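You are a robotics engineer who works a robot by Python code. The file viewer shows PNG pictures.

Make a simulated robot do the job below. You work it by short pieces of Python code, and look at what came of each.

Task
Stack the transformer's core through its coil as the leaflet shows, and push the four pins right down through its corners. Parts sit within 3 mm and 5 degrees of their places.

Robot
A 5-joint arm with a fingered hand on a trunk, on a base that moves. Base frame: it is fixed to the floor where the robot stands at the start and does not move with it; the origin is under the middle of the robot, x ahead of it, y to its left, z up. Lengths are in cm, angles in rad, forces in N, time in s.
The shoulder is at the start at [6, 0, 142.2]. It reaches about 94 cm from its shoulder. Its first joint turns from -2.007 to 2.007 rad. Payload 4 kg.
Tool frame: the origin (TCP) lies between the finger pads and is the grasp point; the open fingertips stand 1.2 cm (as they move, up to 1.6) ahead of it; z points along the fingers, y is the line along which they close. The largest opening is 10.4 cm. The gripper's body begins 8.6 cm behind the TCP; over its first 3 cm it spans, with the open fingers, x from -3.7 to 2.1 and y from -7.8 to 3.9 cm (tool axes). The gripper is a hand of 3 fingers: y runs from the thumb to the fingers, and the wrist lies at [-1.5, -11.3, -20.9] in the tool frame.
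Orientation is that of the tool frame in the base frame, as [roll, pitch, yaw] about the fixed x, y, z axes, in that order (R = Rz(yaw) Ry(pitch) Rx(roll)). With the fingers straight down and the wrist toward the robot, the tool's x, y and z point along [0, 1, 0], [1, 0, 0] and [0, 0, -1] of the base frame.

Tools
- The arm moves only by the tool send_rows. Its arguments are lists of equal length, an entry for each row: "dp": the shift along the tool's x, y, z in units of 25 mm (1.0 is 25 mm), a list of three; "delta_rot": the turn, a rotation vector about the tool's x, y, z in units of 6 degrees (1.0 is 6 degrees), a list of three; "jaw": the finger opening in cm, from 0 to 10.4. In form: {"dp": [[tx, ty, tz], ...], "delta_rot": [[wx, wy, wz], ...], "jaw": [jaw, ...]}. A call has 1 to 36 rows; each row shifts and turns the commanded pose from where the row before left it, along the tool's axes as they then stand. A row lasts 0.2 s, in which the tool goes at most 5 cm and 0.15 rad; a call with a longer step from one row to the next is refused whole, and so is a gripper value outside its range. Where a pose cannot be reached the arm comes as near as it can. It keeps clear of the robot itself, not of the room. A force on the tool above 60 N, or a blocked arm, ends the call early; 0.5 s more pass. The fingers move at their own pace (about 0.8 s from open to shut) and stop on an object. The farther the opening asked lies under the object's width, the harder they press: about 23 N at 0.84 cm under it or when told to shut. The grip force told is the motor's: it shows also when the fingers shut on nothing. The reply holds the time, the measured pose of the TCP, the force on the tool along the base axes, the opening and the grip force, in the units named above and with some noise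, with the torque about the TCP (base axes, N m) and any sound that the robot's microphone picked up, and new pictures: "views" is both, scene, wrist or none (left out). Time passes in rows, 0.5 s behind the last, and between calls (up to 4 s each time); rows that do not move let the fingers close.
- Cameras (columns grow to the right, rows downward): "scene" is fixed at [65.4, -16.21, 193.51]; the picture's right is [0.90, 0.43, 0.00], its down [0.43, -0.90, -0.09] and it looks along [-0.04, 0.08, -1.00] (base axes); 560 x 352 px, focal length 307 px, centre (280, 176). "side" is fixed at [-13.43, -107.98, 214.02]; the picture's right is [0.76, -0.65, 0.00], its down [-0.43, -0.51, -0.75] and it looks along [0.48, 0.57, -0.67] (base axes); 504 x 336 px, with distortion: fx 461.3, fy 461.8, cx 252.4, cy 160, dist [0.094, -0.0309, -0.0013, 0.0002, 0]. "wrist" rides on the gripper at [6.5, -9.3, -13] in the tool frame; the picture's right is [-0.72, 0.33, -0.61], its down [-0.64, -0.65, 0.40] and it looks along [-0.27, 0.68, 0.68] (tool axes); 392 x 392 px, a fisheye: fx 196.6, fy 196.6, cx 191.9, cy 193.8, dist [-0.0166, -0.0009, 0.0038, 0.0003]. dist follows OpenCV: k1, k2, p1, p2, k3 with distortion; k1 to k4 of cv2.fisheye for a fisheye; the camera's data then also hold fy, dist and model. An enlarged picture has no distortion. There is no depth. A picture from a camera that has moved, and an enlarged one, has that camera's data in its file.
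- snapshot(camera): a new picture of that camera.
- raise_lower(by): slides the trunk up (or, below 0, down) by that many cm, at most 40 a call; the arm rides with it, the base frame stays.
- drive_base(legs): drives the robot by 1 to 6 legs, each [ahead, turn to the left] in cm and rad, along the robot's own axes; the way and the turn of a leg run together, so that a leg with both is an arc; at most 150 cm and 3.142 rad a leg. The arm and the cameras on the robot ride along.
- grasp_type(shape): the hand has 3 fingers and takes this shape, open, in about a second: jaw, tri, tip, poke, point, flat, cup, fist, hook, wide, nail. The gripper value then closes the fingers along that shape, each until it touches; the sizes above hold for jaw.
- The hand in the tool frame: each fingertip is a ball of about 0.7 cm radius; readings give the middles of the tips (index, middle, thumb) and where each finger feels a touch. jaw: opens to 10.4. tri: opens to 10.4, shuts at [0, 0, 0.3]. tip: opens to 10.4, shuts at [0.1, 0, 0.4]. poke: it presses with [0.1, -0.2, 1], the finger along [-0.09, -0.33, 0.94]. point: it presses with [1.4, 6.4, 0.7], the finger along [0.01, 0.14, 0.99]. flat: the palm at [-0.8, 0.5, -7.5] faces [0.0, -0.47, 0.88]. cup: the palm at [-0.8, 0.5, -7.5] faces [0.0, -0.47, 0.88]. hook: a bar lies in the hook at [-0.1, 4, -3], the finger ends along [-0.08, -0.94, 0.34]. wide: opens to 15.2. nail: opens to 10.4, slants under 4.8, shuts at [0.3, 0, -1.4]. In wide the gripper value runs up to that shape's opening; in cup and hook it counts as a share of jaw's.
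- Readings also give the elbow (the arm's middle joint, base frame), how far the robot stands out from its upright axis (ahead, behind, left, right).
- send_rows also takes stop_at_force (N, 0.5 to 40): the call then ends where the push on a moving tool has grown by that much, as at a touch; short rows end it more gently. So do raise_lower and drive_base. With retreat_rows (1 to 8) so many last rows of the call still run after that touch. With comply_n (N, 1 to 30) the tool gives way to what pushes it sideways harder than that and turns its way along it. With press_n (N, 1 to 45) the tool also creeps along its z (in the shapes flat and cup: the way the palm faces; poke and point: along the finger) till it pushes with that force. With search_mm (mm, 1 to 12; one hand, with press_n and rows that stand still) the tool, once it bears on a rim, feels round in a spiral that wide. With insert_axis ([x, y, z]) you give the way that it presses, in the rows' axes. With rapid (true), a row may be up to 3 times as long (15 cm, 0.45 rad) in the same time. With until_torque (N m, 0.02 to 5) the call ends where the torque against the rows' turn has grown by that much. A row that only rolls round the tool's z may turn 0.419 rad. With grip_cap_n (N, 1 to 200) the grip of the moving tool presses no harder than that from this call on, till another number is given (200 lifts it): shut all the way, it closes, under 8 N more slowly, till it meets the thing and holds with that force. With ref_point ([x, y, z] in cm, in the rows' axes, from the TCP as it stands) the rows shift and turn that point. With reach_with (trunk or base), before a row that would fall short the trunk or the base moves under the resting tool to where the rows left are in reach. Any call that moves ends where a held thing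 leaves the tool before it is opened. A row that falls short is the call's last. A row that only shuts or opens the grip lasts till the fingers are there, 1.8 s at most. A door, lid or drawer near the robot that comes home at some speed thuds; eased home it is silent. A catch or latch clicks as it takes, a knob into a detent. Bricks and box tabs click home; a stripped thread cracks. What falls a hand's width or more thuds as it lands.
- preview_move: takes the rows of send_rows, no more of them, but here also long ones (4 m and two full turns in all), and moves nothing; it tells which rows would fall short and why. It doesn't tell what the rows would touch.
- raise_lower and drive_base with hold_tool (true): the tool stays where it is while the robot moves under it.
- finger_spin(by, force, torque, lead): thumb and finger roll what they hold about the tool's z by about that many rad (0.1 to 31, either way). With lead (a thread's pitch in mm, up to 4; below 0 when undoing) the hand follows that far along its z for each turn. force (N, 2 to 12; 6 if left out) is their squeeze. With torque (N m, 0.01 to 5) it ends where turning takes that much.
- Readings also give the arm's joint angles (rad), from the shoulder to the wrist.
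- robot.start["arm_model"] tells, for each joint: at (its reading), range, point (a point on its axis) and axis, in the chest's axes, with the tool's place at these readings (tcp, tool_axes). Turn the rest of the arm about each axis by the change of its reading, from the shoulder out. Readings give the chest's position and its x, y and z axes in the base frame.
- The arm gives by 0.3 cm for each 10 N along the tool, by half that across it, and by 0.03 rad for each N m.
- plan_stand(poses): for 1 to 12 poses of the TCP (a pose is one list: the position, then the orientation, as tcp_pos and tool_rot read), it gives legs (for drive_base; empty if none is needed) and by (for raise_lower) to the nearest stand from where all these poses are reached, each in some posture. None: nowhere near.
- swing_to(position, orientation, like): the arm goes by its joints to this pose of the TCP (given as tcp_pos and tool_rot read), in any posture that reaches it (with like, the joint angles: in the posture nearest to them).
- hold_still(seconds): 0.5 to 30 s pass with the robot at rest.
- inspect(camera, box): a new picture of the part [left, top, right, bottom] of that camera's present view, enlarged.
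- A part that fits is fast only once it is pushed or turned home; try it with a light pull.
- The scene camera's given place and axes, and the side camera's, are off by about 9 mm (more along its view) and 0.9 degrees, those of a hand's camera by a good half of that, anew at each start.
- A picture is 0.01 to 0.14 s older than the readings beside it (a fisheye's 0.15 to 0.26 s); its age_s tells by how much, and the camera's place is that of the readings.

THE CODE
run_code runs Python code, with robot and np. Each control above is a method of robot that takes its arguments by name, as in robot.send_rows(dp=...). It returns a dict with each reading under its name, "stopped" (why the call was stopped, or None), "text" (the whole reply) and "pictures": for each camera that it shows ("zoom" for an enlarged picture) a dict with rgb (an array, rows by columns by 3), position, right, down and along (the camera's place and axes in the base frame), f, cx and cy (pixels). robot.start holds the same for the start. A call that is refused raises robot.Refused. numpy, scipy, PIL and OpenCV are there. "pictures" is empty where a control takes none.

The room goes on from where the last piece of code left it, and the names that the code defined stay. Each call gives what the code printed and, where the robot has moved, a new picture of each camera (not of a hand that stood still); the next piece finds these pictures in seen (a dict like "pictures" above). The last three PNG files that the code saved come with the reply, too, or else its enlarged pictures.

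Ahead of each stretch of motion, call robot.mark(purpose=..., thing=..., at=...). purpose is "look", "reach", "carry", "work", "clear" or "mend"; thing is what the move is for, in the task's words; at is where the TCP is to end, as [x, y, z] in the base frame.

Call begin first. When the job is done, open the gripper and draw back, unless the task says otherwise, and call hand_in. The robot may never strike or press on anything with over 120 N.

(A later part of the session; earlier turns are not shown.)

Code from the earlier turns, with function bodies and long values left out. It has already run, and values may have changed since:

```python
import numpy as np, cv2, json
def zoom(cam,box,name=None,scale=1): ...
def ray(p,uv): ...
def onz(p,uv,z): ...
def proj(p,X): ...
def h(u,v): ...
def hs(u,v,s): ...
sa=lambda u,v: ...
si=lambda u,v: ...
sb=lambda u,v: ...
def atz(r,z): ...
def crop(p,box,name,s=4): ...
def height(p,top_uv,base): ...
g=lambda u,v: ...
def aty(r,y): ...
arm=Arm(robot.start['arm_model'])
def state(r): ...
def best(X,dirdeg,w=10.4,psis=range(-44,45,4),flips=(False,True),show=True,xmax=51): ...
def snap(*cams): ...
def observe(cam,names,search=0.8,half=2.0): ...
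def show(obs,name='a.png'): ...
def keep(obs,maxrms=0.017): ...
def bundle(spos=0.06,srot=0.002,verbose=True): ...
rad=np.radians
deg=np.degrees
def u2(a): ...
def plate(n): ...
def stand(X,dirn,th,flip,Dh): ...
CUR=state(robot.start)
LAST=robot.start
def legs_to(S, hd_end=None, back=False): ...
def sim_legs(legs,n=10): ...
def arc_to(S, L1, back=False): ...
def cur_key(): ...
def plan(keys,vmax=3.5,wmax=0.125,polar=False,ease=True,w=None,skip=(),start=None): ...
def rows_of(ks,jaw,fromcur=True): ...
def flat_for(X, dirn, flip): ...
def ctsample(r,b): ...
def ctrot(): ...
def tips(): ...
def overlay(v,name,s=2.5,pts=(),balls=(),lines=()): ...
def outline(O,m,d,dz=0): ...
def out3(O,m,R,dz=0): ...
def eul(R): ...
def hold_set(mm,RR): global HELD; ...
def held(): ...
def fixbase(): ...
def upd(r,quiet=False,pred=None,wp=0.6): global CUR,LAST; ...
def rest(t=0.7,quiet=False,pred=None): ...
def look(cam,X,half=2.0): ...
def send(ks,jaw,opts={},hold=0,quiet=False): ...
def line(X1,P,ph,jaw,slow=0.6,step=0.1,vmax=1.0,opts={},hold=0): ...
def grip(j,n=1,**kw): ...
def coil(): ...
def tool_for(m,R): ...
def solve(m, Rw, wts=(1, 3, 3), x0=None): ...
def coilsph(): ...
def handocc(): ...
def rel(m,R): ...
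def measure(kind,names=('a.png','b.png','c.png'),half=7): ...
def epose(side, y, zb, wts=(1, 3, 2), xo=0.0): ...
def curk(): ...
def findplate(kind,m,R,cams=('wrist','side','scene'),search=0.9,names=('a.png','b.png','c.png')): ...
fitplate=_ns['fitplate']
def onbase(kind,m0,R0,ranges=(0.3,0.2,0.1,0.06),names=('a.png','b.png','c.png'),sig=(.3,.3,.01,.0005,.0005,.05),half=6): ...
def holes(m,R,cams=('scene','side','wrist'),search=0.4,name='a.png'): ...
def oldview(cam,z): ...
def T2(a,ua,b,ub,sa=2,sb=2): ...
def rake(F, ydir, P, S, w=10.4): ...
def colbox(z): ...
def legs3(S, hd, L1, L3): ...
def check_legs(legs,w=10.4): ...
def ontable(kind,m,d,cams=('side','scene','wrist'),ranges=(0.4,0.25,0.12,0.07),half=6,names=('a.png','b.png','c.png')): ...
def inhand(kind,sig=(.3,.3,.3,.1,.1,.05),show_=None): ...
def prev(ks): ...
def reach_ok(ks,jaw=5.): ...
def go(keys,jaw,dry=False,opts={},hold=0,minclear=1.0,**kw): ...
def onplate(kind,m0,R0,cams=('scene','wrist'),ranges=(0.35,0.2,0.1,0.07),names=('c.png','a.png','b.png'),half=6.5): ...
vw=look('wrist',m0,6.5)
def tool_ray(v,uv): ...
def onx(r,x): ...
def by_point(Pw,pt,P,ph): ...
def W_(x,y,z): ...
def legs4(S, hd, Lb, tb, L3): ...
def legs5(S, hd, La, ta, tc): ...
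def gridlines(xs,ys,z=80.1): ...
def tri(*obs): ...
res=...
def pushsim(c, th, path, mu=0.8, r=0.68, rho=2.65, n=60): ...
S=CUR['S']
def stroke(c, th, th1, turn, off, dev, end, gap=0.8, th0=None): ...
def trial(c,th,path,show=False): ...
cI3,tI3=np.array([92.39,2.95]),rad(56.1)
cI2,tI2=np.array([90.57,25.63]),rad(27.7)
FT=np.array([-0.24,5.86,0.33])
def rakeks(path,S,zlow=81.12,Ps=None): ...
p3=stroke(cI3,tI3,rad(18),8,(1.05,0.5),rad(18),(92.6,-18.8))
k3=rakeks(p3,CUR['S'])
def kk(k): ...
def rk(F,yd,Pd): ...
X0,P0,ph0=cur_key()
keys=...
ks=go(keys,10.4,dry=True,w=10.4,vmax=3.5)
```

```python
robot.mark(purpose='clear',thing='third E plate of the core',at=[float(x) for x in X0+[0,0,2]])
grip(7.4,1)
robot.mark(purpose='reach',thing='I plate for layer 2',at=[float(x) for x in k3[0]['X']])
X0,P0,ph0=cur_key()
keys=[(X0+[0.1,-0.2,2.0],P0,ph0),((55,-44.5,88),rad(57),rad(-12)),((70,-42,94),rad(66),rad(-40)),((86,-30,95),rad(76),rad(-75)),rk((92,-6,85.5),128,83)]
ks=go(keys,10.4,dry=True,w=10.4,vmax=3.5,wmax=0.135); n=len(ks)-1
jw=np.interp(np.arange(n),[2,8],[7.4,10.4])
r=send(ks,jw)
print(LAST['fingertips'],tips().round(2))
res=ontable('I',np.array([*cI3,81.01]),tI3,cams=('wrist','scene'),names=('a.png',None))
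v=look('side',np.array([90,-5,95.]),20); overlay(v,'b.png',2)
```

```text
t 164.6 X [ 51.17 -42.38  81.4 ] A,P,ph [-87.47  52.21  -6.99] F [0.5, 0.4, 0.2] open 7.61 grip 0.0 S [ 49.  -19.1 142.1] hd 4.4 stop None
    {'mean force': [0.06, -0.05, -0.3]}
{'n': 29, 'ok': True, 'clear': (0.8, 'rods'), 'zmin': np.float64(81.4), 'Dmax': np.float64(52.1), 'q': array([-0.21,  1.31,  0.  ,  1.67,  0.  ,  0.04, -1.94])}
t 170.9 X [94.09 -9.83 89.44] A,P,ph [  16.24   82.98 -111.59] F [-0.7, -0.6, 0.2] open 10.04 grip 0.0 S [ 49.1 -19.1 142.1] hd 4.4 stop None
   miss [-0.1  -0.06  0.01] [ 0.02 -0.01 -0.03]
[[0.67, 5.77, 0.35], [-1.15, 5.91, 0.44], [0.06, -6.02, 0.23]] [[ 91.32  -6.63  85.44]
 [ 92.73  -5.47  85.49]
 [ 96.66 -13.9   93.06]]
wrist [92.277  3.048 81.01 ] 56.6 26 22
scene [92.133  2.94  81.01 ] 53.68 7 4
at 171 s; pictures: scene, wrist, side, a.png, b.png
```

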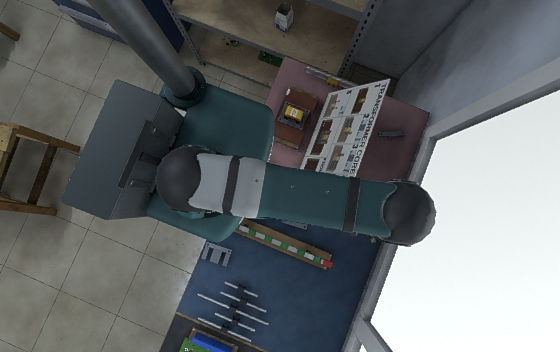

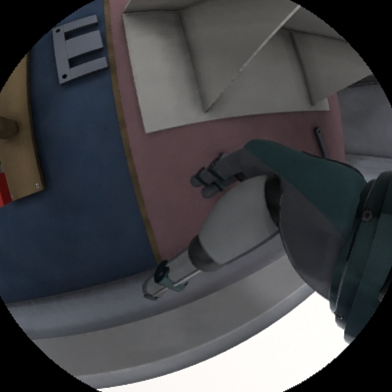

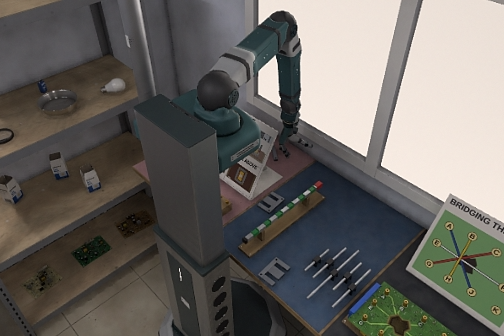

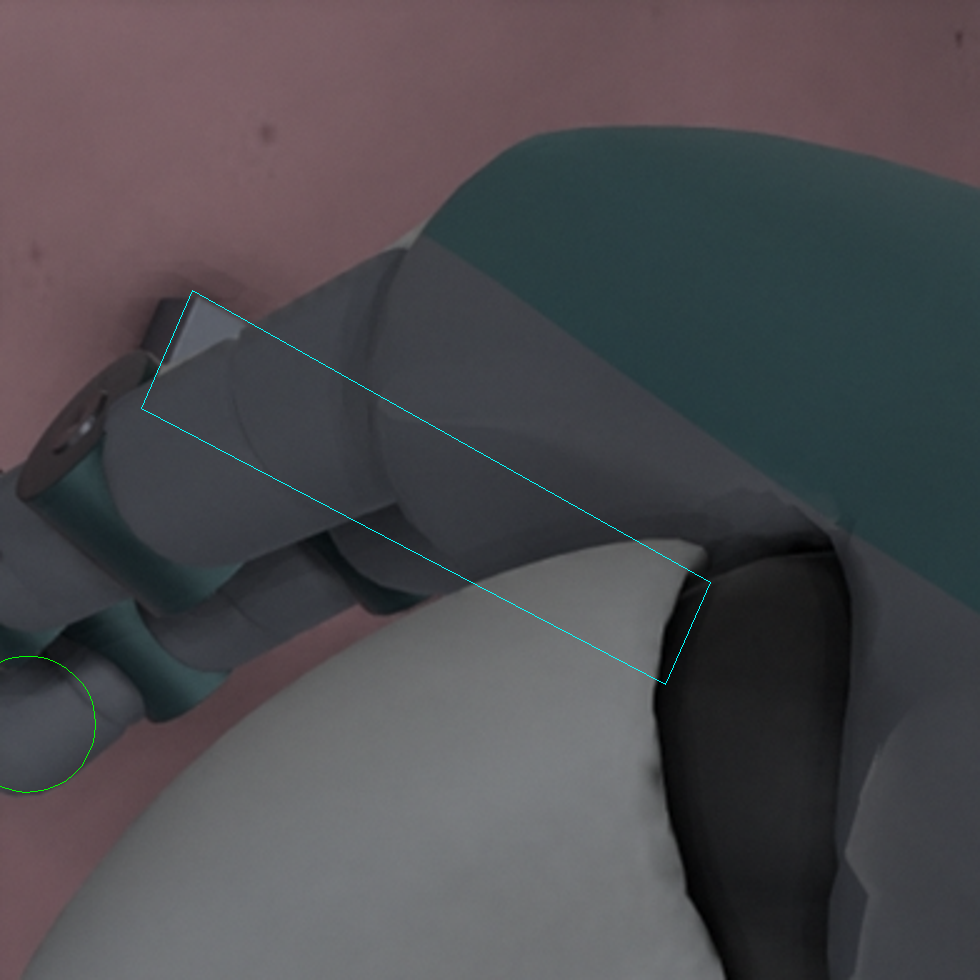

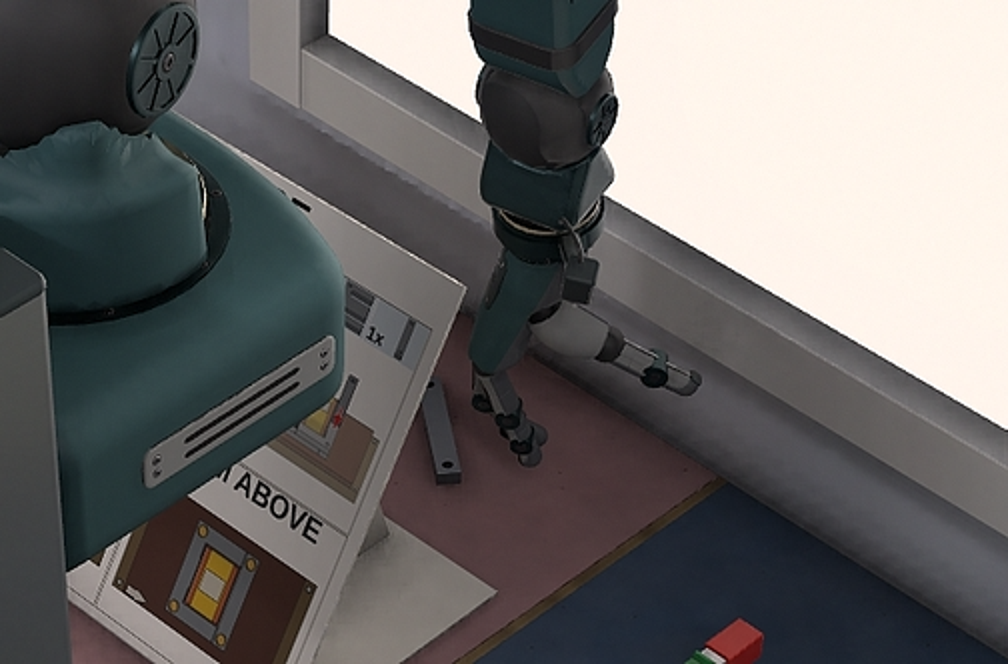

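```python
res=ontable('I',np.array([*cI3,81.01]),tI3,cams=('side',),names=(None,))
keys=[rk((91.8,0,84.0),139,83.5),(k3[0]['X']+[0.1,-0.3,2.2],k3[0]['P'],k3[0]['ph']),(k3[0]['X']+[0,0,0.35],k3[0]['P'],k3[0]['ph'])]
ks=go(keys,10.4,dry=True,w=10.4,vmax=2.5)
for k in ks: print((k['X']+k['R']@FT).round(1),clear(k,10.4))
```

```text
side [92.363  2.97  81.01 ] 56.11 139 136
{'n': 7, 'ok': True, 'clear': (1.4, 'strut'), 'zmin': np.float64(85.55), 'Dmax': np.float64(57.0), 'q': array([-0.44,  1.45,  0.  ,  1.45,  0.  ,  0.09, -2.03])}
[92.  -6.  85.5] (2.6, 'strut')
[92.  -5.  85.2] (2.6, 'strut')
[92.  -2.9 84.6] (2.4, 'frame')
[91.9 -0.8 84.1] (2.0, 'frame')
[91.7  1.3 83.9] (1.7, 'frame')
[91.5  3.5 83.7] (1.6, 'frame')
[91.3  5.2 82.7] (1.5, 'strut')
[91.3  5.3 81.5] (1.4, 'strut')
at 171 s; pictures: scene, wrist, side, 656_zoom.png
```

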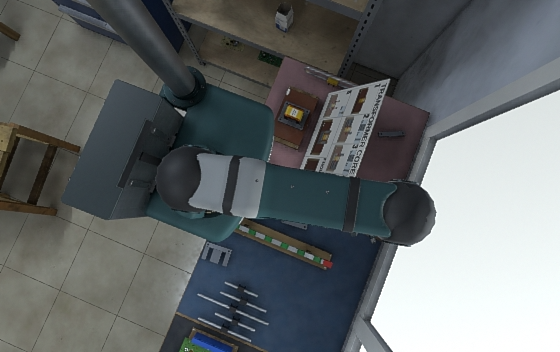

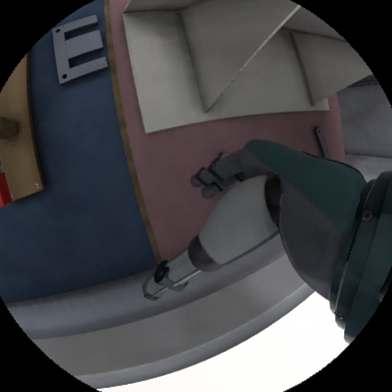

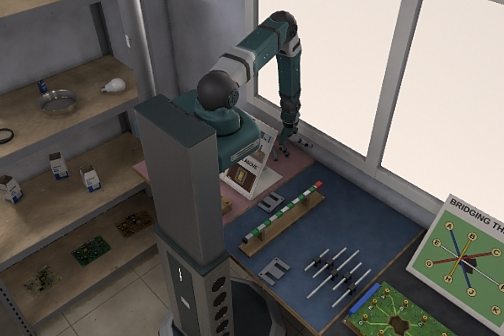

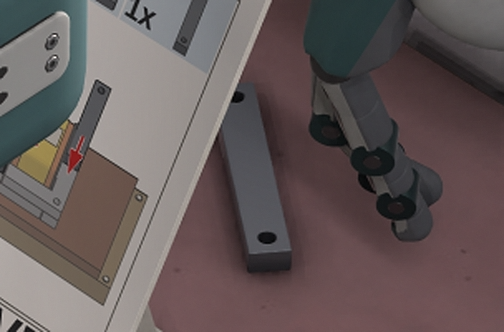

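```python
r=send(ks,10.4)
print(LAST['fingertips'],tips().round(2))
res=ontable('I',np.array([*cI3,81.01]),tI3,cams=('wrist','side'),names=('a.png','b.png'))
```

```text
t 172.7 X [94.31  2.28 85.55] A,P,ph [  29.64   81.45 -116.1 ] F [-0.2, -0.7, 0.2] open 10.04 grip 0.1 S [ 49.1 -19.1 142.1] hd 4.4 stop None
   miss [-0.03  0.05 -0.  ] [ 0.01  0.01 -0.06]
[[0.67, 5.77, 0.35], [-1.15, 5.91, 0.44], [0.06, -6.02, 0.23]] [[90.81  4.5  81.47]
 [91.79  6.04 81.55]
 [97.9  -0.81 89.27]]
wrist [92.312  2.947 81.01 ] 56.35 131 126
side [92.363  2.969 81.01 ] 56.12 140 138
at 173 s; pictures: scene, wrist, side, a.png, b.png
```

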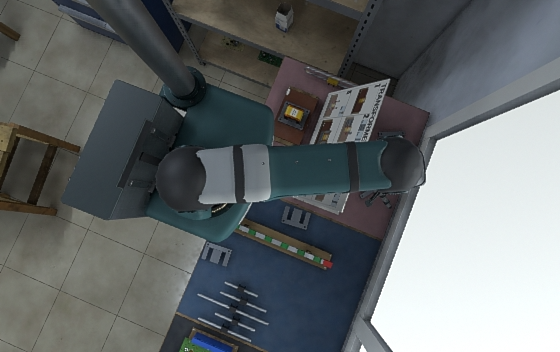

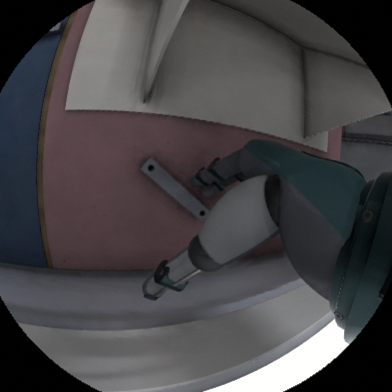

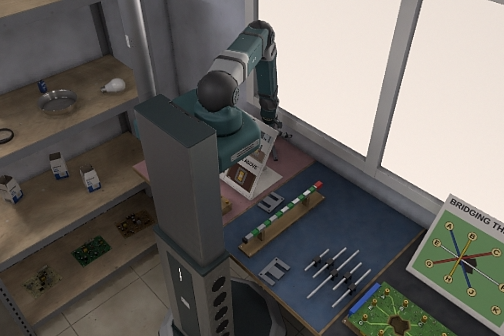

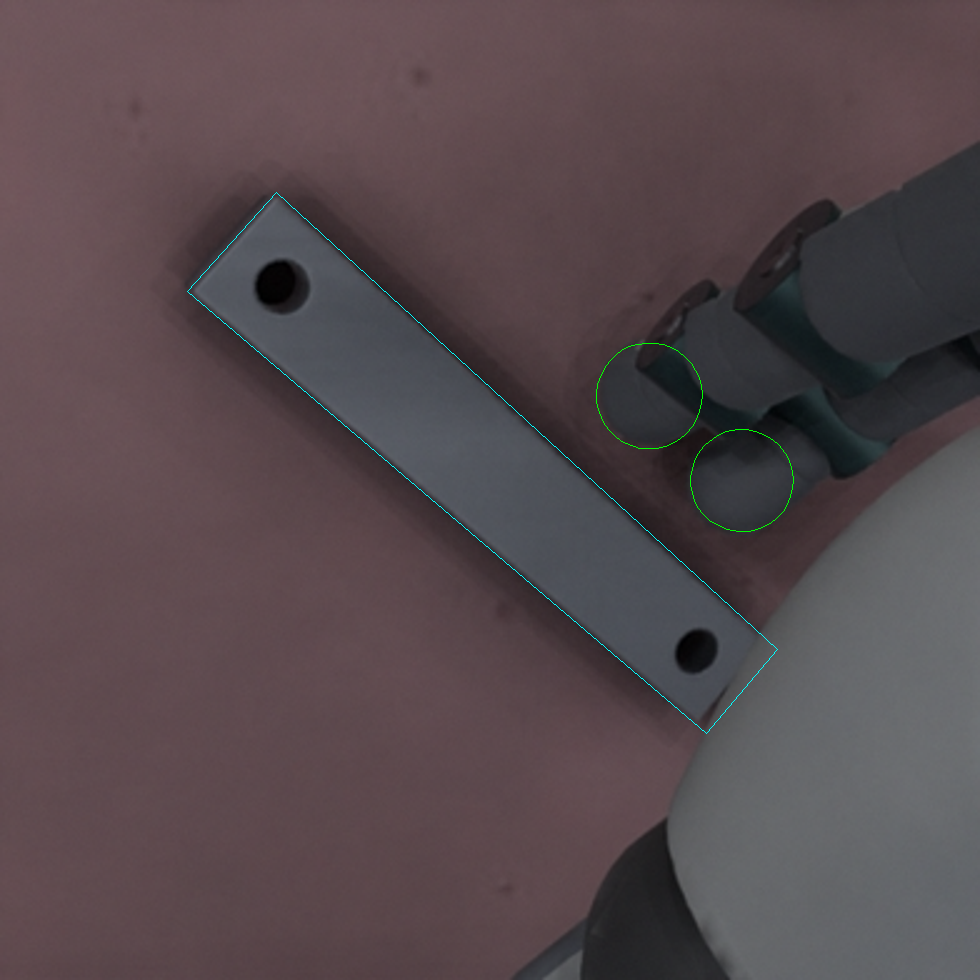

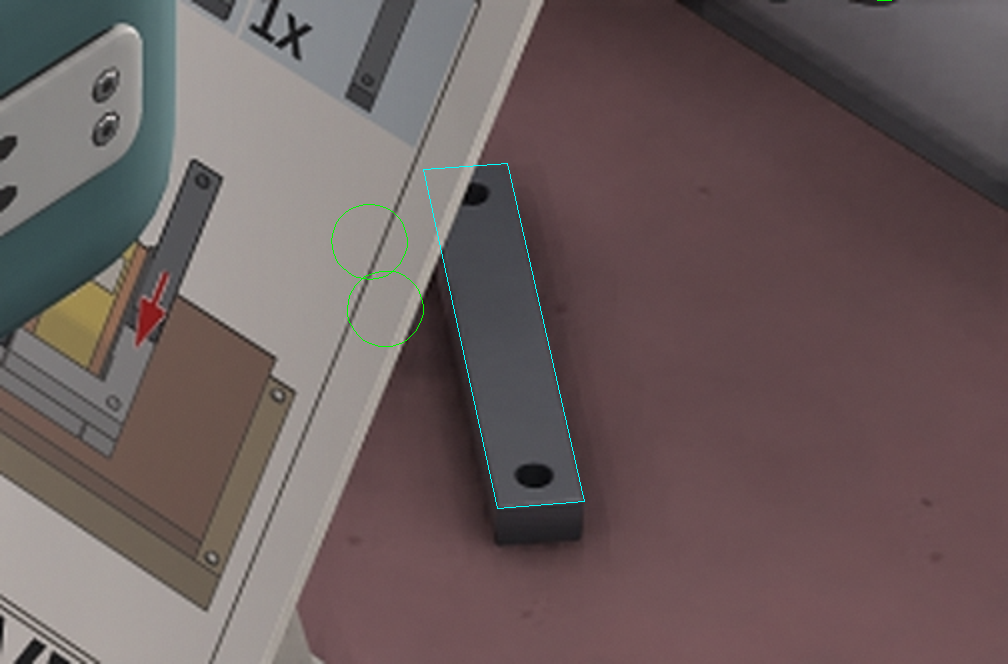

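```python
robot.mark(purpose='carry',thing='I plate for layer 2',at=[float(x) for x in k3[-1]['X']])
p3=stroke(np.array([92.33,2.95]),rad(56.3),rad(18),8,(1.05,0.5),rad(18),(92.6,-18.8))
k3=rakeks(p3,CUR['S'],zlow=81.08)
ks=[curk()]+k3
assert reach_ok(ks)
i1=13
r=send(ks[:i1+1],10.4)
print(tips().round(2))
Fm=tips()[:2].mean(0); a=p3[i1-1][1]; c=Fm-1.48*u2(a+np.pi/2)-0.5*u2(a); c[2]=81.01
res=ontable('I',c,a,cams=('wrist','side'),names=('a.png','b.png'))
print(c,deg(a))
```

```text
t 175.9 X [ 94.55 -11.01  84.93] A,P,ph [ 14.63  81.57 -93.33] F [0.8, 0.3, 0.9] open 9.96 grip 0.0 S [ 49.  -19.1 142.1] hd 4.4 stop None
    {'touch': [None, [-1.24, 5.54, 0.89], None]}
   miss [-0.21  0.11  0.09] [0.01 0.   0.  ]
[[ 93.15  -6.77  81.09]
 [ 94.81  -6.28  81.2 ]
 [ 95.54 -15.75  88.3 ]]
wrist [93.712 -8.152 81.01 ] 16.79 26 18
side [94.091 -7.917 81.01 ] 15.29 35 22
[93.96  -8.084 81.01 ] 18.0
at 176 s; pictures: scene, wrist, side, a.png, b.png
```

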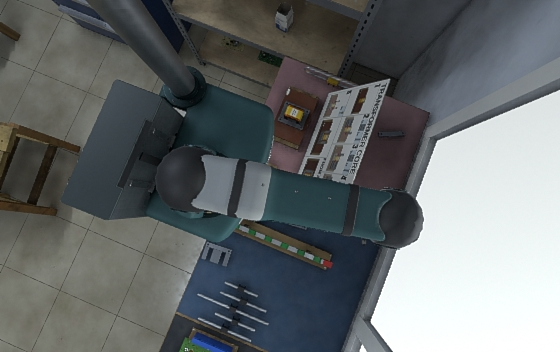

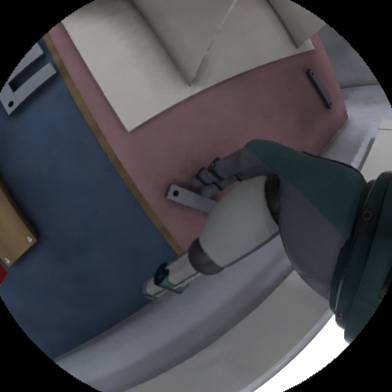

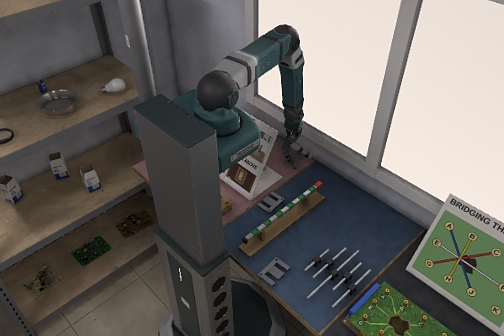

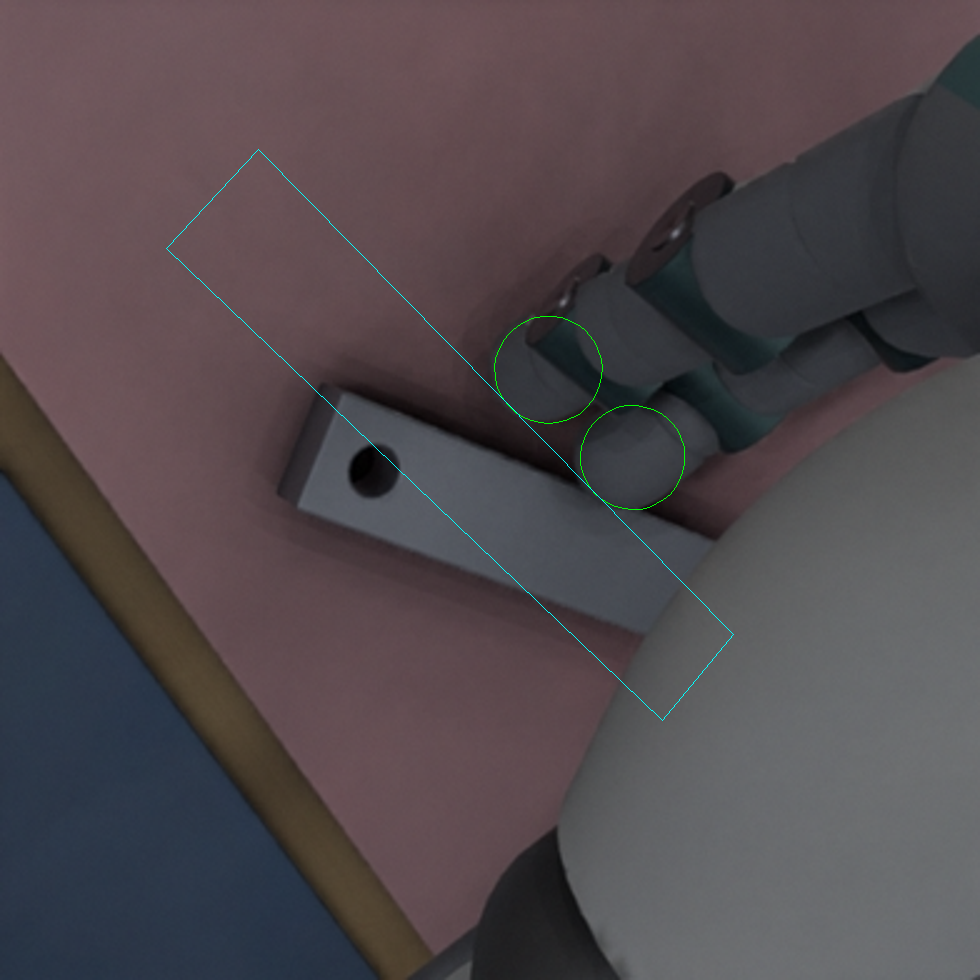

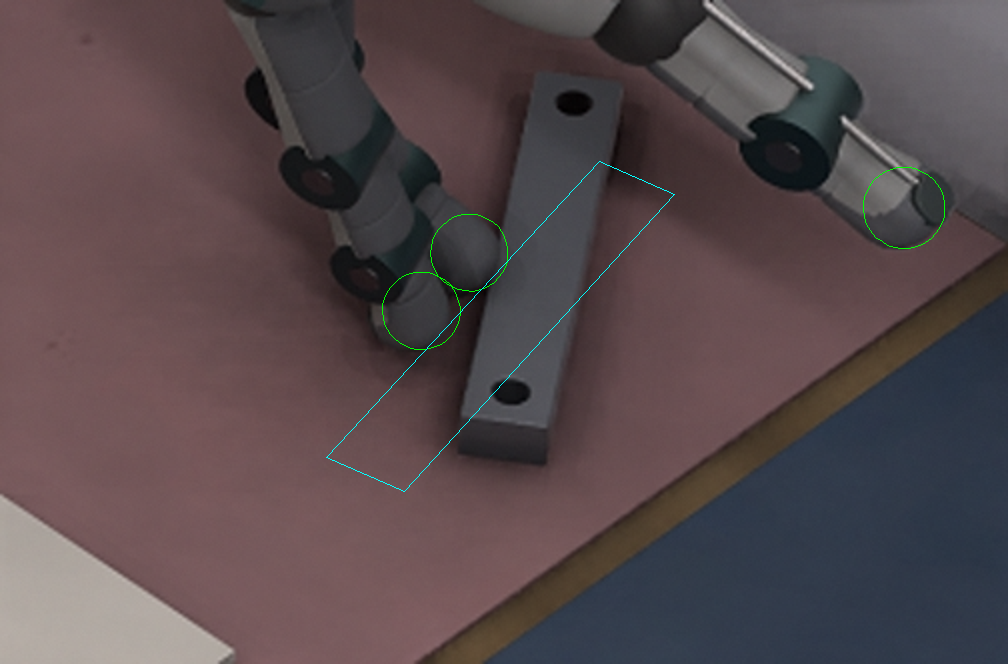

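```python
v=look('side',c,6)
h1=v.onz(np.array([510,391])/2-.5,81.01); h2=v.onz(np.array([573,102])/2-.5,81.01); print(h1,h2,np.linalg.norm(h1-h2))
cI=(h1+h2)/2; tI=np.arctan2(*(h2-h1)[1::-1])
res=ontable('I',cI,tI,cams=('side','wrist'),names=('a.png',None),ranges=(0.2,0.1,0.07))
cI,tI=res['side']
for mu in (0.1,0.2,0.3,0.5,1.0):
    for rho in (2.65,3.5,4.8):
        o=pushsim([92.33,2.95],rad(56.3),p3[:13],mu=mu,rho=rho); print(mu,rho,o[-1,2:4].round(2),deg(o[-1,4]).round(1))
```

```text
[92.937 -9.282 81.01 ] [99.307 -4.382 81.01 ] 8.0363149695537
side [96.104 -6.85  81.01 ] 37.54 151 117
wrist [96.222 -6.987 81.01 ] 37.5 88 85
0.1 2.65 [97.64 -4.69] 55.9
0.1 3.5 [97.86 -4.75] 51.9
0.1 4.8 [98.27 -3.99] 54.0
0.2 2.65 [96.67 -6.64] 39.1
0.2 3.5 [96.88 -6.49] 38.4
0.2 4.8 [97.64 -5.35] 47.4
0.3 2.65 [95.16 -7.7 ] 18.4
0.3 3.5 [95.34 -7.63] 20.6
0.3 4.8 [96.72 -6.61] 38.9
0.5 2.65 [93.92 -8.1 ] 18.0
0.5 3.5 [93.93 -8.1 ] 18.0
0.5 4.8 [95.15 -7.75] 28.6
1.0 2.65 [93.87 -8.12] 18.0
1.0 3.5 [93.87 -8.12] 18.0
1.0 4.8 [94.01 -8.24] 24.5
at 176 s; pictures: a.png
```

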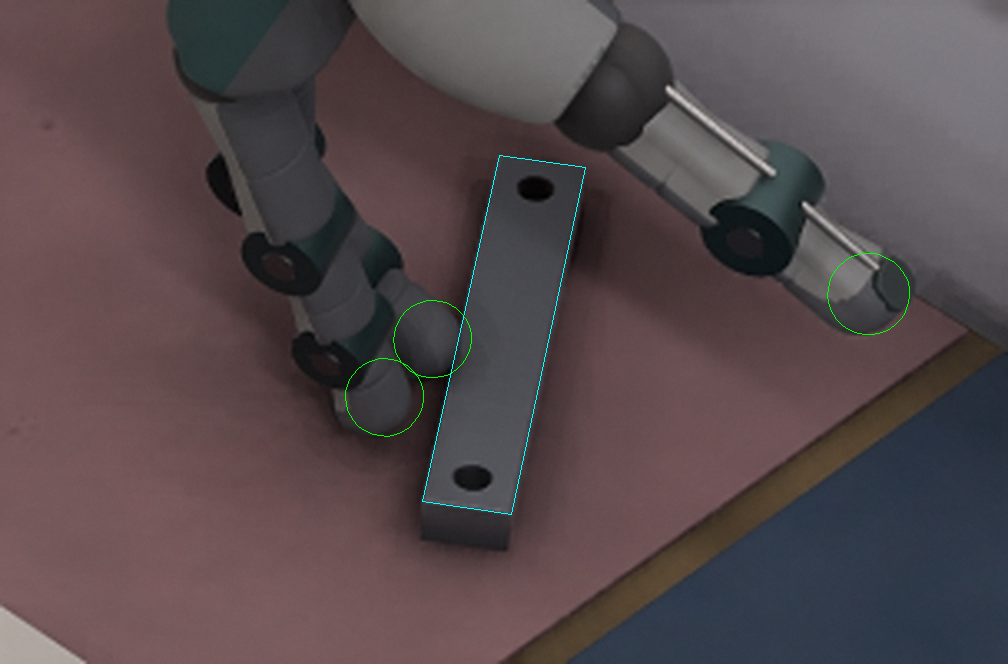

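```python
e2=lambda a:np.array([np.cos(a),np.sin(a)])
MODS=((0.3,4.5),(0.22,3.0),(0.35,5.2))
for mu,rho in MODS:
    o=pushsim([92.33,2.95],rad(56.3),p3[:13],mu=mu,rho=rho); print(mu,rho,o[-1,2:4].round(2),deg(o[-1,4]).round(1))
def idxpath(pts):  # (index tip xy, pair angle) -> pair path
    return [(np.array(p)+0.86*e2(a),a) for p,a in pts]
for s0 in (-3.2,-3.8):
  for L in (6,7):
    st=cI[:2]+s0*e2(tI)+2.1*e2(tI-np.pi/2); pts=[st]; n=8
    for i in range(n): pts.append(pts[-1]+(L+0.6)/n*e2(rad(122-32*(i+.5)/n)))
    pp=idxpath([(p,rad(8-24*i/n)) for i,p in enumerate(pts)])
    print(s0,L,st.round(2),pts[-1].round(2),[(o[-1,2:4].round(1).tolist(),round(float(deg(o[-1,4])))) for o in (pushsim(cI,tI,pp,mu=mu,rho=rho,r=0.72) for mu,rho in MODS)])
```

```text
0.3 4.5 [96.35 -6.99] 34.2
0.22 3.0 [96.44 -6.94] 33.9
0.35 5.2 [96.66 -6.61] 40.4
-3.2 6 [ 94.85 -10.46] [93.05 -4.2 ] [([95.6, -2.5], 5), ([95.7, -3.4], -16), ([95.5, -2.2], 11)]
-3.2 7 [ 94.85 -10.46] [92.78 -3.25] [([95.4, -1.8], -1), ([95.6, -2.5], -18), ([95.3, -1.5], 7)]
-3.8 6 [ 94.37 -10.83] [92.57 -4.57] [([95.7, -2.9], 2), ([95.8, -3.9], -17), ([95.7, -2.6], 9)]
-3.8 7 [ 94.37 -10.83] [92.3  -3.62] [([95.6, -2.4], -4), ([95.7, -3.2], -22), ([95.5, -1.9], 3)]
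at 176 s; pictures: none, as the robot has not moved
```

```python
def rakez(pz,S,Ps,zlow=81.08):
    ks=[]
    for (p,a,dz),Pd in zip(pz,Ps): ks+=rakeks([(np.array(p,float),a)],S,zlow+dz,[Pd])
    return ks
st=cI[:2]-3.7*e2(tI)+2.15*e2(tI-np.pi/2); pts=[st]; n=8; L=7.0
for i in range(n): pts.append(pts[-1]+(L+0.6)/n*e2(rad(124-30*(i+.5)/n)))
pp=idxpath([(p,rad(8-20*i/n)) for i,p in enumerate(pts)])
F=tips()[:2].mean(0)[:2]
pz=[(F+[-0.05,0.1],rad(18),0.7),(F+[0.2,-0.6],rad(16),1.35),(F+[0.7,-2.2],rad(13),1.45),(pp[0][0]+[-0.1,0.4],rad(10),1.3),(pp[0][0]+[0,-0.05],rad(8),0.6)]+[(p,a,0) for p,a in pp]
ks=rakez(pz,CUR['S'],[81.5,81.3,81,80.5,80.3]+[80.2]*len(pp))
for k in ks: print((k['X']+k['R']@FT).round(2),deg([k['P'],k['ph']]).round(1),k['ok'],clear(k,10.4),clear(k,10.4,('frame','wall')))
assert min(clear(k,10.4)[0] for k in ks)>1 and reach_ok([curk()]+ks)
robot.mark(purpose='mend',thing='I plate for layer 2',at=[float(x) for x in ks[-1]['X']])
r=send([curk()]+ks,10.4)
v=look('side',np.array([95,-3,81.]),7); overlay(v,'b.png',2,balls=tips()); vw=look('wrist',np.array([95,-3,81.]),7); overlay(vw,'a.png',2.5,balls=tips())
```

```text
[93.93 -6.42 81.86] [ 81.5 -93.3] True (3.1, 'frame') (3.4, 'leaflet')
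[94.18 -7.12 82.52] [ 81.3 -92.2] True (3.0, 'frame') (3.4, 'leaflet')
[94.68 -8.72 82.62] [ 81.  -91.3] True (2.7, 'frame') (4.2, 'leaflet')
[ 95.23 -10.29  82.48] [ 80.5 -90.4] True (2.4, 'frame') (5.1, 'leaflet')
[ 95.33 -10.74  81.78] [ 80.3 -89. ] True (2.4, 'frame') (5.4, 'leaflet')
[ 95.33 -10.69  81.18] [ 80.2 -88.9] True (2.4, 'frame') (5.6, 'leaflet')
[94.83 -9.92 81.18] [ 80.2 -85.5] True (2.9, 'frame') (4.4, 'leaflet')
[94.38 -9.12 81.18] [ 80.2 -82.1] True (3.3, 'leaflet') (3.3, 'leaflet')
[93.99 -8.3  81.18] [ 80.2 -78.6] True (2.2, 'leaflet') (2.2, 'leaflet')
[93.65 -7.45 81.17] [ 80.2 -75.1] True (1.2, 'leaflet') (1.2, 'leaflet')
[93.37 -6.58 81.17] [ 80.2 -71.6] True (0.0, 'leaflet') (0.0, 'leaflet')
[93.14 -5.69 81.17] [ 80.2 -68.1] True (-0.8, 'leaflet') (-0.8, 'leaflet')
[92.98 -4.79 81.16] [ 80.2 -64.6] True (-1.0, 'leaflet') (-1.0, 'leaflet')
[92.88 -3.88 81.16] [ 80.2 -61. ] True (-1.1, 'leaflet') (-1.1, 'leaflet')
Traceback (most recent call last):
  File "code107", line 12, in <module>
    assert min(clear(k,10.4)[0] for k in ks)>1 and reach_ok([curk()]+ks)
           ^^^^^^^^^^^^^^^^^^^^^^^^^^^^^^^^^^^^^^^^^^^^^^^^^^^^^^^^^^^^^
AssertionError
at 176 s; pictures: none, as the robot has not moved
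```

```python
def bestP(p,a,dz=0,S=None):
    S=CUR['S'] if S is None else S; sc=[]
    for Pd in np.arange(76,90.1,0.5):
        k=rake(np.array([*p,81.2+dz]),a+np.pi/2,rad(Pd),S)
        if k['ok']: sc.append((clear(k,10.4)[0],Pd,clear(k,10.4)[1]))
    return max(sc)
for p,a,dz in pz[5:]: print(p.round(1),round(float(deg(a))),bestP(p,a,dz))
k=ks[-1]; Pp=robsph(k,10.4); d=box(Pp[:,:3],*ENV['leaflet'])-Pp[:,3]; i=np.argsort(d)[:4]; print(i,d[i].round(2),Pp[i].round(1),len(handsph(10.4)))
for a in (-8,-4,0,5,10):
    print(a,[(x,y,bestP(np.array([x,y]),rad(a))) for x,y in ((95.6,-0.5),(94.6,-6),(93.6,-12))])
```

```text
[ 95.3 -10.7] 8 (3.6, np.float64(76.0), 'frame')
[94.8 -9.9] 6 (3.7, np.float64(77.5), 'frame')
[94.4 -9.1] 3 (3.3, np.float64(80.5), 'frame')
[94.  -8.3] 0 (2.6, np.float64(84.0), 'frame')
[93.6 -7.4] -2 (1.9, np.float64(86.0), 'leaflet')
[93.4 -6.6] -4 (1.4, np.float64(88.0), 'frame')
[93.1 -5.7] -7 (1.3, np.float64(88.5), 'frame')
[93.  -4.8] -10 (1.3, np.float64(89.0), 'frame')
[92.9 -3.9] -12 (1.3, np.float64(89.0), 'leaflet')
[27 23 22 26] [-1.08  0.03  2.34  2.75] [[ 80.4  -8.4 104.    1.5]
 [ 81.2  -7.8 101.5   2.4]
 [ 82.3  -7.5  99.3   2.2]
 [ 82.6  -7.3 101.    1.2]] 28
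-8 [(95.6, -0.5, (1.7, np.float64(80.5), 'frame')), (94.6, -6, (1.5, np.float64(85.0), 'leaflet')), (93.6, -12, (3.6, np.float64(83.5), 'frame'))]
-4 [(95.6, -0.5, (1.8, np.float64(79.5), 'leaflet')), (94.6, -6, (1.6, np.float64(84.5), 'leaflet')), (93.6, -12, (4.0, np.float64(81.5), 'leaflet'))]
0 [(95.6, -0.5, (1.9, np.float64(79.0), 'leaflet')), (94.6, -6, (1.9, np.float64(84.0), 'frame')), (93.6, -12, (4.3, np.float64(80.5), 'frame'))]
5 [(95.6, -0.5, (2.0, np.float64(78.5), 'frame')), (94.6, -6, (2.2, np.float64(82.5), 'leaflet')), (93.6, -12, (4.3, np.float64(80.0), 'leaflet'))]
10 [(95.6, -0.5, (2.2, np.float64(77.5), 'frame')), (94.6, -6, (2.6, np.float64(81.0), 'frame')), (93.6, -12, (4.3, np.float64(80.0), 'frame'))]
at 176 s; pictures: none, as the robot has not moved
```

```python
for s0,L,a0,a1,b0,b1 in ((-4.0,7,8,6,122,90),(-4.0,8,8,6,122,88),(-4.2,7.5,8,4,125,90)):
    st=cI[:2]+s0*e2(tI)+2.15*e2(tI-np.pi/2); pts=[st]; n=8
    for i in range(n): pts.append(pts[-1]+(L+0.6)/n*e2(rad(b0+(b1-b0)*(i+.5)/n)))
    pp=idxpath([(p,rad(a0+(a1-a0)*i/n)) for i,p in enumerate(pts)])
    print(s0,L,st.round(2),pts[-1].round(2),[(o[-1,2:4].round(1).tolist(),round(float(deg(o[-1,4])))) for o in (pushsim(cI,tI,pp,mu=mu,rho=rho,r=0.72) for mu,rho in MODS)])
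    print([bestP(p,a)[:2] for p,a in pp])
```

```text
-4.0 7 [ 94.24 -10.99] [92.17 -3.78] [([95.6, -2.1], -1), ([95.7, -2.7], -21), ([95.6, -2.0], 4)]
[(3.7, np.float64(76.5)), (3.8, np.float64(77.5)), (3.7, np.float64(79.5)), (3.2, np.float64(82.0)), (2.8, np.float64(84.0)), (2.3, np.float64(85.5)), (2.0, np.float64(86.5)), (1.8, np.float64(87.0)), (1.8, np.float64(87.0))]
-4.0 8 [ 94.24 -10.99] [92.05 -2.8 ] [([95.5, -1.3], -5), ([95.8, -2.0], -28), ([95.5, -1.1], 1)]
[(3.7, np.float64(76.5)), (3.8, np.float64(78.0)), (3.6, np.float64(80.0)), (3.1, np.float64(83.0)), (2.5, np.float64(85.0)), (2.0, np.float64(86.5)), (1.8, np.float64(87.0)), (1.8, np.float64(87.0)), (1.8, np.float64(87.0))]
-4.2 7.5 [ 94.08 -11.11] [91.68 -3.51] [([95.4, -2.0], -5), ([95.7, -2.9], -27), ([95.4, -1.8], 1)]
[(3.8, np.float64(77.0)), (3.8, np.float64(78.5)), (3.7, np.float64(80.5)), (3.1, np.float64(83.5)), (2.6, np.float64(85.5)), (2.0, np.float64(87.0)), (1.8, np.float64(88.0)), (1.6, np.float64(88.5)), (1.6, np.float64(88.5))]
at 176 s; pictures: none, as the robot has not moved
```

```python
s0,L,a0,a1,b0,b1=(-4.1,7.3,8,6,124,90)
st=cI[:2]+s0*e2(tI)+2.15*e2(tI-np.pi/2); pts=[st]; n=8
for i in range(n): pts.append(pts[-1]+(L+0.6)/n*e2(rad(b0+(b1-b0)*(i+.5)/n)))
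pp=idxpath([(p,rad(a0+(a1-a0)*i/n)) for i,p in enumerate(pts)])
pz=[(F+[-0.05,0.1],rad(18),0.7),(F+[0.2,-0.6],rad(16),1.35),(F+[0.6,-2.4],rad(13),1.45),(pp[0][0]+[-0.1,0.4],rad(10),1.3),(pp[0][0]+[0,-0.05],rad(8),0.6)]+[(p,a,0) for p,a in pp]
ks=rakez(pz,CUR['S'],[81.5,81.5,81.5,81.7,82]+[82.2,82.6,83.2,84.1,85.1,86.1,86.9,87.4,87.5])
print([clear(k,10.4)[0] for k in ks])
assert min(clear(k,10.4)[0] for k in ks)>1.3 and reach_ok([curk()]+ks)
robot.mark(purpose='mend',thing='I plate for layer 2',at=[float(x) for x in ks[-1]['X']])
r=send([curk()]+ks,10.4)
v=look('side',np.array([95,-3,81.]),7); overlay(v,'b.png',2,balls=tips()); vw=look('wrist',np.array([95,-3,81.]),7); overlay(vw,'a.png',2.5,balls=tips())
```

```text
[3.1, 2.9, 2.7, 2.4, 2.3, 2.2, 2.6, 2.8, 2.8, 2.6, 2.2, 1.8, 1.7, 1.8]
t 179.2 X [92.81 -8.04 84.84] A,P,ph [ 18.13  87.54 -77.92] F [-0.1, -0.7, 0.9] open 10.18 grip 0.0 S [ 49.  -19.1 142.1] hd 4.4 stop None
    {'touch': [None, [-1.19, 6.92, -0.17], None]}
   miss [-0.04  0.03  0.17] [-0.01  0.04  0.03]
at 179 s; pictures: scene, wrist, side, b.png, a.png
```

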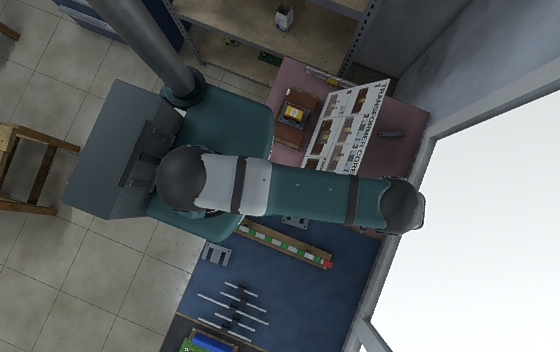

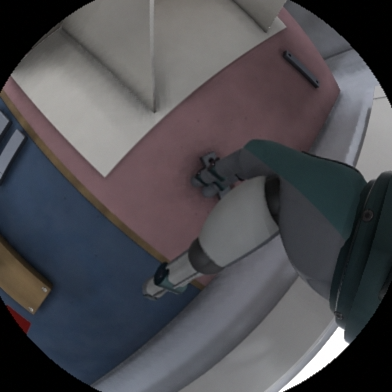

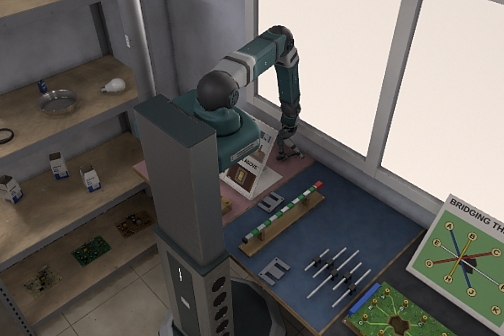

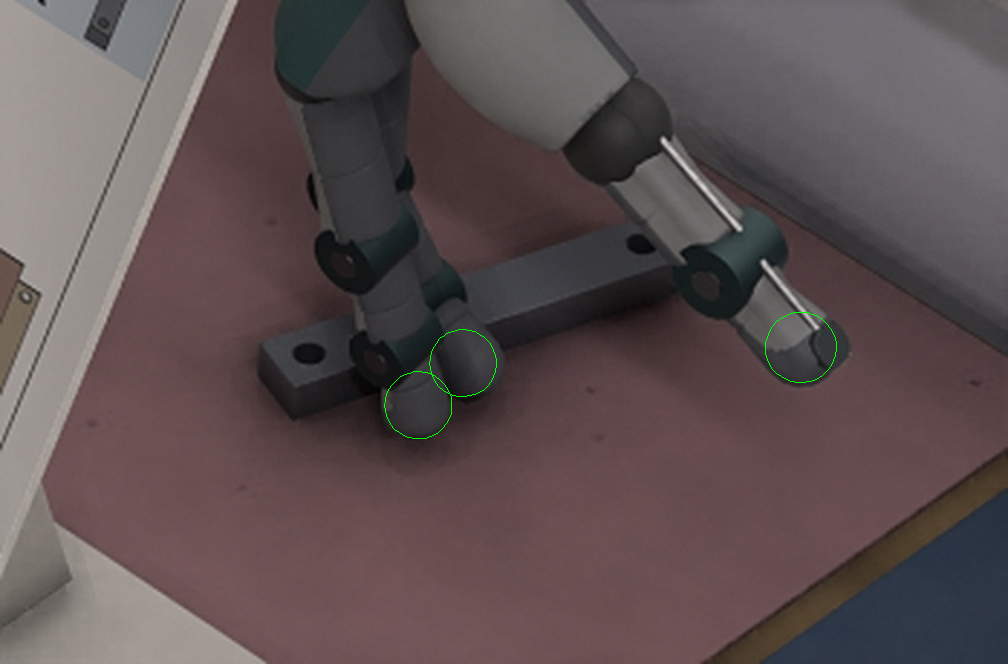

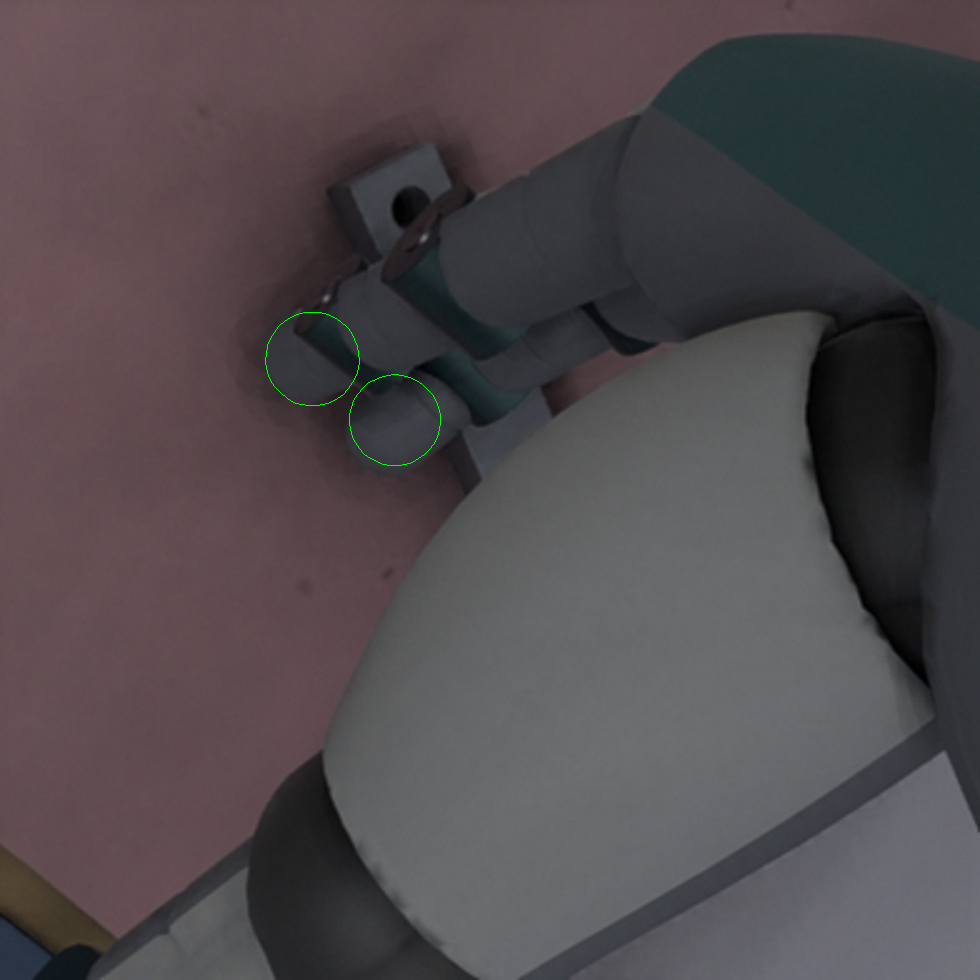

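```python
def fitI(v,u1,u2_,s=2):
    h1=v.onz(np.array(u1)/s-.5,81.01); h2=v.onz(np.array(u2_)/s-.5,81.01); print(np.linalg.norm(h1-h2).round(2))
    c=(h1+h2)/2; t=np.arctan2(*(h2-h1)[1::-1]); a,b,inf=fitplate([v],'I',c,Rz(t),sig=(.3,.3,.005,.0005,.0005,.05),ranges=(0.15,0.1,0.07))
    print(c.round(2),deg(t).round(1),a.round(2),eul(b),inf['inl']); return a,np.arctan2(b[1,0],b[0,0])
cprev,tprev=cI.copy(),tI
cI,tI=fitI(v,(309,353),(642,243))
for mu,rho in ((0.3,4.5),(0.22,3.0),(0.2,3.5),(0.25,3.8),(0.3,3.8),(0.5,3.8)):
    o=pushsim(cprev,tprev,pp,mu=mu,rho=rho,r=0.95); o1=pushsim([92.33,2.95],rad(56.3),p3[:13],mu=mu,rho=rho); print(mu,rho,o[-1,2:4].round(2),deg(o[-1,4]).round(1),o1[-1,2:4].round(2),deg(o1[-1,4]).round(1))
```

```text
8.02
[95.28 -1.86 81.01] -14.5 [95.26 -1.9  81.01] [  0.    -0.   -14.57] 116
0.3 4.5 [95.36 -1.81] -3.7 [96.35 -6.99] 34.2
0.22 3.0 [95.65 -2.48] -25.3 [96.44 -6.94] 33.9
0.2 3.5 [95.41 -2.15] -15.9 [96.88 -6.49] 38.4
0.25 3.8 [95.4  -2.04] -11.7 [96.29 -7.08] 31.3
0.3 3.8 [95.43 -2.05] -11.9 [95.52 -7.56] 23.3
0.5 3.8 [95.45 -2.06] -12.0 [93.96 -8.08] 18.0
at 179 s; pictures: none, as the robot has not moved
```

```python
def normalpath(c,sched,off=0.0,step=1.2):
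    # sched: list of (length, end angle); the plate's centre always moves along its normal
    c=np.array(c[:2],float); t=sched[0][1]; out=[(c+1.48*e2(t+np.pi/2)+off*e2(t),t)]
    for L,t1 in sched[1:]:
        n=int(np.ceil(L/step)); t0=t
        for i in range(n):
            c=c+L/n*e2(t0+(t1-t0)*(i+.5)/n-np.pi/2); t=t0+(t1-t0)*(i+1)/n; out.append((c+1.48*e2(t+np.pi/2)+off*e2(t),t))
    return out,c
pp,cend=normalpath(cI,[(0,rad(-11)),(3,rad(-9.5)),(10,rad(-9.5)),(5.3,rad(-1))]); print(cend)
pp=[(pp[0][0]+0.7*e2(rad(79)),pp[0][1])]+pp
for mu,rho in ((0.22,3.6),(0.15,4.0)):
    for dx in (-0.25,0,0.25):
        o=pushsim(cI+[dx,0,0],tI,pp,mu=mu,rho=rho); print(o[-1,2:4].round(2),deg(o[-1,4]).round(1),end=' ')
bp=[bestP(p,a) for p,a in pp]; print([(p.round(1).tolist(),b[0],float(b[1])) for (p,a),b in zip(pp,bp)])
```

```text
[ 92.592 -19.987]
[ 92.28 -19.96] -1.0 [ 92.53 -19.97] -1.0 [ 92.77 -19.97] -1.0 [ 92.28 -19.96] -1.0 [ 92.53 -19.97] -1.0 [ 92.77 -19.97] -1.0 [([95.7, 0.2], 1.7, 80.0), ([95.5, -0.4], 1.6, 81.0), ([95.3, -1.4], 1.6, 82.0), ([95.2, -2.4], 1.6, 83.0), ([95.0, -3.4], 1.6, 83.5), ([94.8, -4.5], 1.5, 84.5), ([94.6, -5.6], 1.5, 85.0), ([94.4, -6.7], 1.4, 85.5), ([94.2, -7.8], 1.6, 86.0), ([94.1, -8.9], 1.8, 86.0), ([93.9, -10.0], 2.4, 85.0), ([93.7, -11.1], 2.9, 84.5), ([93.5, -12.2], 3.5, 84.0), ([93.3, -13.3], 4.1, 83.0), ([93.1, -14.3], 3.4, 85.0), ([92.9, -15.3], 2.8, 87.0), ([92.8, -16.4], 2.4, 88.0), ([92.7, -17.4], 2.4, 88.5), ([92.6, -18.5], 2.5, 88.5)]
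at 179 s; pictures: none, as the robot has not moved
```

```python
F=tips()[:2].mean(0)[:2]; Ps=[b[1] for b in bp[:9]]+[86,86,86,86,86,86,86,86,86,86]
pz=[(F+[0.0,-0.35],rad(5),0.7),(F+[0.5,-0.2],rad(2),1.55),(F+[1.2,0.9],rad(-2),1.7),(F+[2.0,2.3],rad(-6),1.6),(pp[0][0]+[-0.15,-0.3],rad(-10),1.3),(pp[0][0],rad(-11),0.6)]+[(p,a,0) for p,a in pp]
ks=rakez(pz,CUR['S'],[87.5,86.7,85,83,80.7,80.2]+Ps,zlow=81.03)
print([clear(k,10.4)[0] for k in ks])
assert min(clear(k,10.4)[0] for k in ks)>1.2 and reach_ok([curk()]+ks)
robot.mark(purpose='carry',thing='I plate for layer 2',at=[float(x) for x in ks[-1]['X']])
i1=6+9
r=send([curk()]+ks[:i1],10.4)
print(tips().round(2))
a=pp[8][1]; c=np.array([*(tips()[:2].mean(0)[:2]-1.48*e2(a+np.pi/2)),81.01])
res=ontable('I',c,a,cams=('wrist','side'),names=('a.png','b.png')); print(c)
```

```text
[1.6, 1.6, 1.3, 1.2, 1.1, 1.5, 1.7, 1.6, 1.6, 1.6, 1.7, 1.5, 1.6, 1.5, 1.6, 1.8, 2.1, 2.4, 2.6, 2.9, 3.1, 2.7, 2.1, 2.0, 2.1]
Traceback (most recent call last):
  File "code113", line 5, in <module>
    assert min(clear(k,10.4)[0] for k in ks)>1.2 and reach_ok([curk()]+ks)
           ^^^^^^^^^^^^^^^^^^^^^^^^^^^^^^^^^^^^^^^^^^^^^^^^^^^^^^^^^^^^^^^
AssertionError
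at 179 s; pictures: none, as the robot has not moved
```

```python
P0s=[bestP(p,a,dz)[1] for p,a,dz in pz[:6]]; print(P0s)
ks=rakez(pz,CUR['S'],P0s+Ps,zlow=81.03)
print([clear(k,10.4)[0] for k in ks])
assert min(clear(k,10.4)[0] for k in ks)>1.15 and reach_ok([curk()]+ks)
robot.mark(purpose='carry',thing='I plate for layer 2',at=[float(x) for x in ks[-1]['X']])
i1=6+9
r=send([curk()]+ks[:i1],10.4)
print(tips().round(2))
a=pp[8][1]; c=np.array([*(tips()[:2].mean(0)[:2]-1.48*e2(a+np.pi/2)),81.01])
res=ontable('I',c,a,cams=('wrist','side'),names=('a.png','b.png')); print(c)
```

```text
[np.float64(88.0), np.float64(87.0), np.float64(85.5), np.float64(84.0), np.float64(82.0), np.float64(81.0)]
[1.6, 1.7, 1.5, 1.5, 1.4, 1.5, 1.7, 1.6, 1.6, 1.6, 1.7, 1.5, 1.6, 1.5, 1.6, 1.8, 2.1, 2.4, 2.6, 2.9, 3.1, 2.7, 2.1, 2.0, 2.1]
t 182.5 X [ 93.01 -12.2   84.68] A,P,ph [ 12.45  85.98 -68.13] F [-0.3, 0.3, -0.2] open 10.37 grip 0.1 S [ 49.1 -19.1 142.1] hd 4.4 stop None
   miss [-0.01  0.06 -0.05] [ 0.01 -0.02  0.04]
[[ 93.38  -7.58  81.06]
 [ 95.08  -7.87  81.01]
 [ 91.99 -17.07  88.05]]
wrist [94.008 -9.202 81.01 ] -10.08 107 101
side [94.017 -9.133 81.01 ] -10.4 126 121
[93.986 -9.185 81.01 ]
at 183 s; pictures: scene, wrist, side, a.png, b.png
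```

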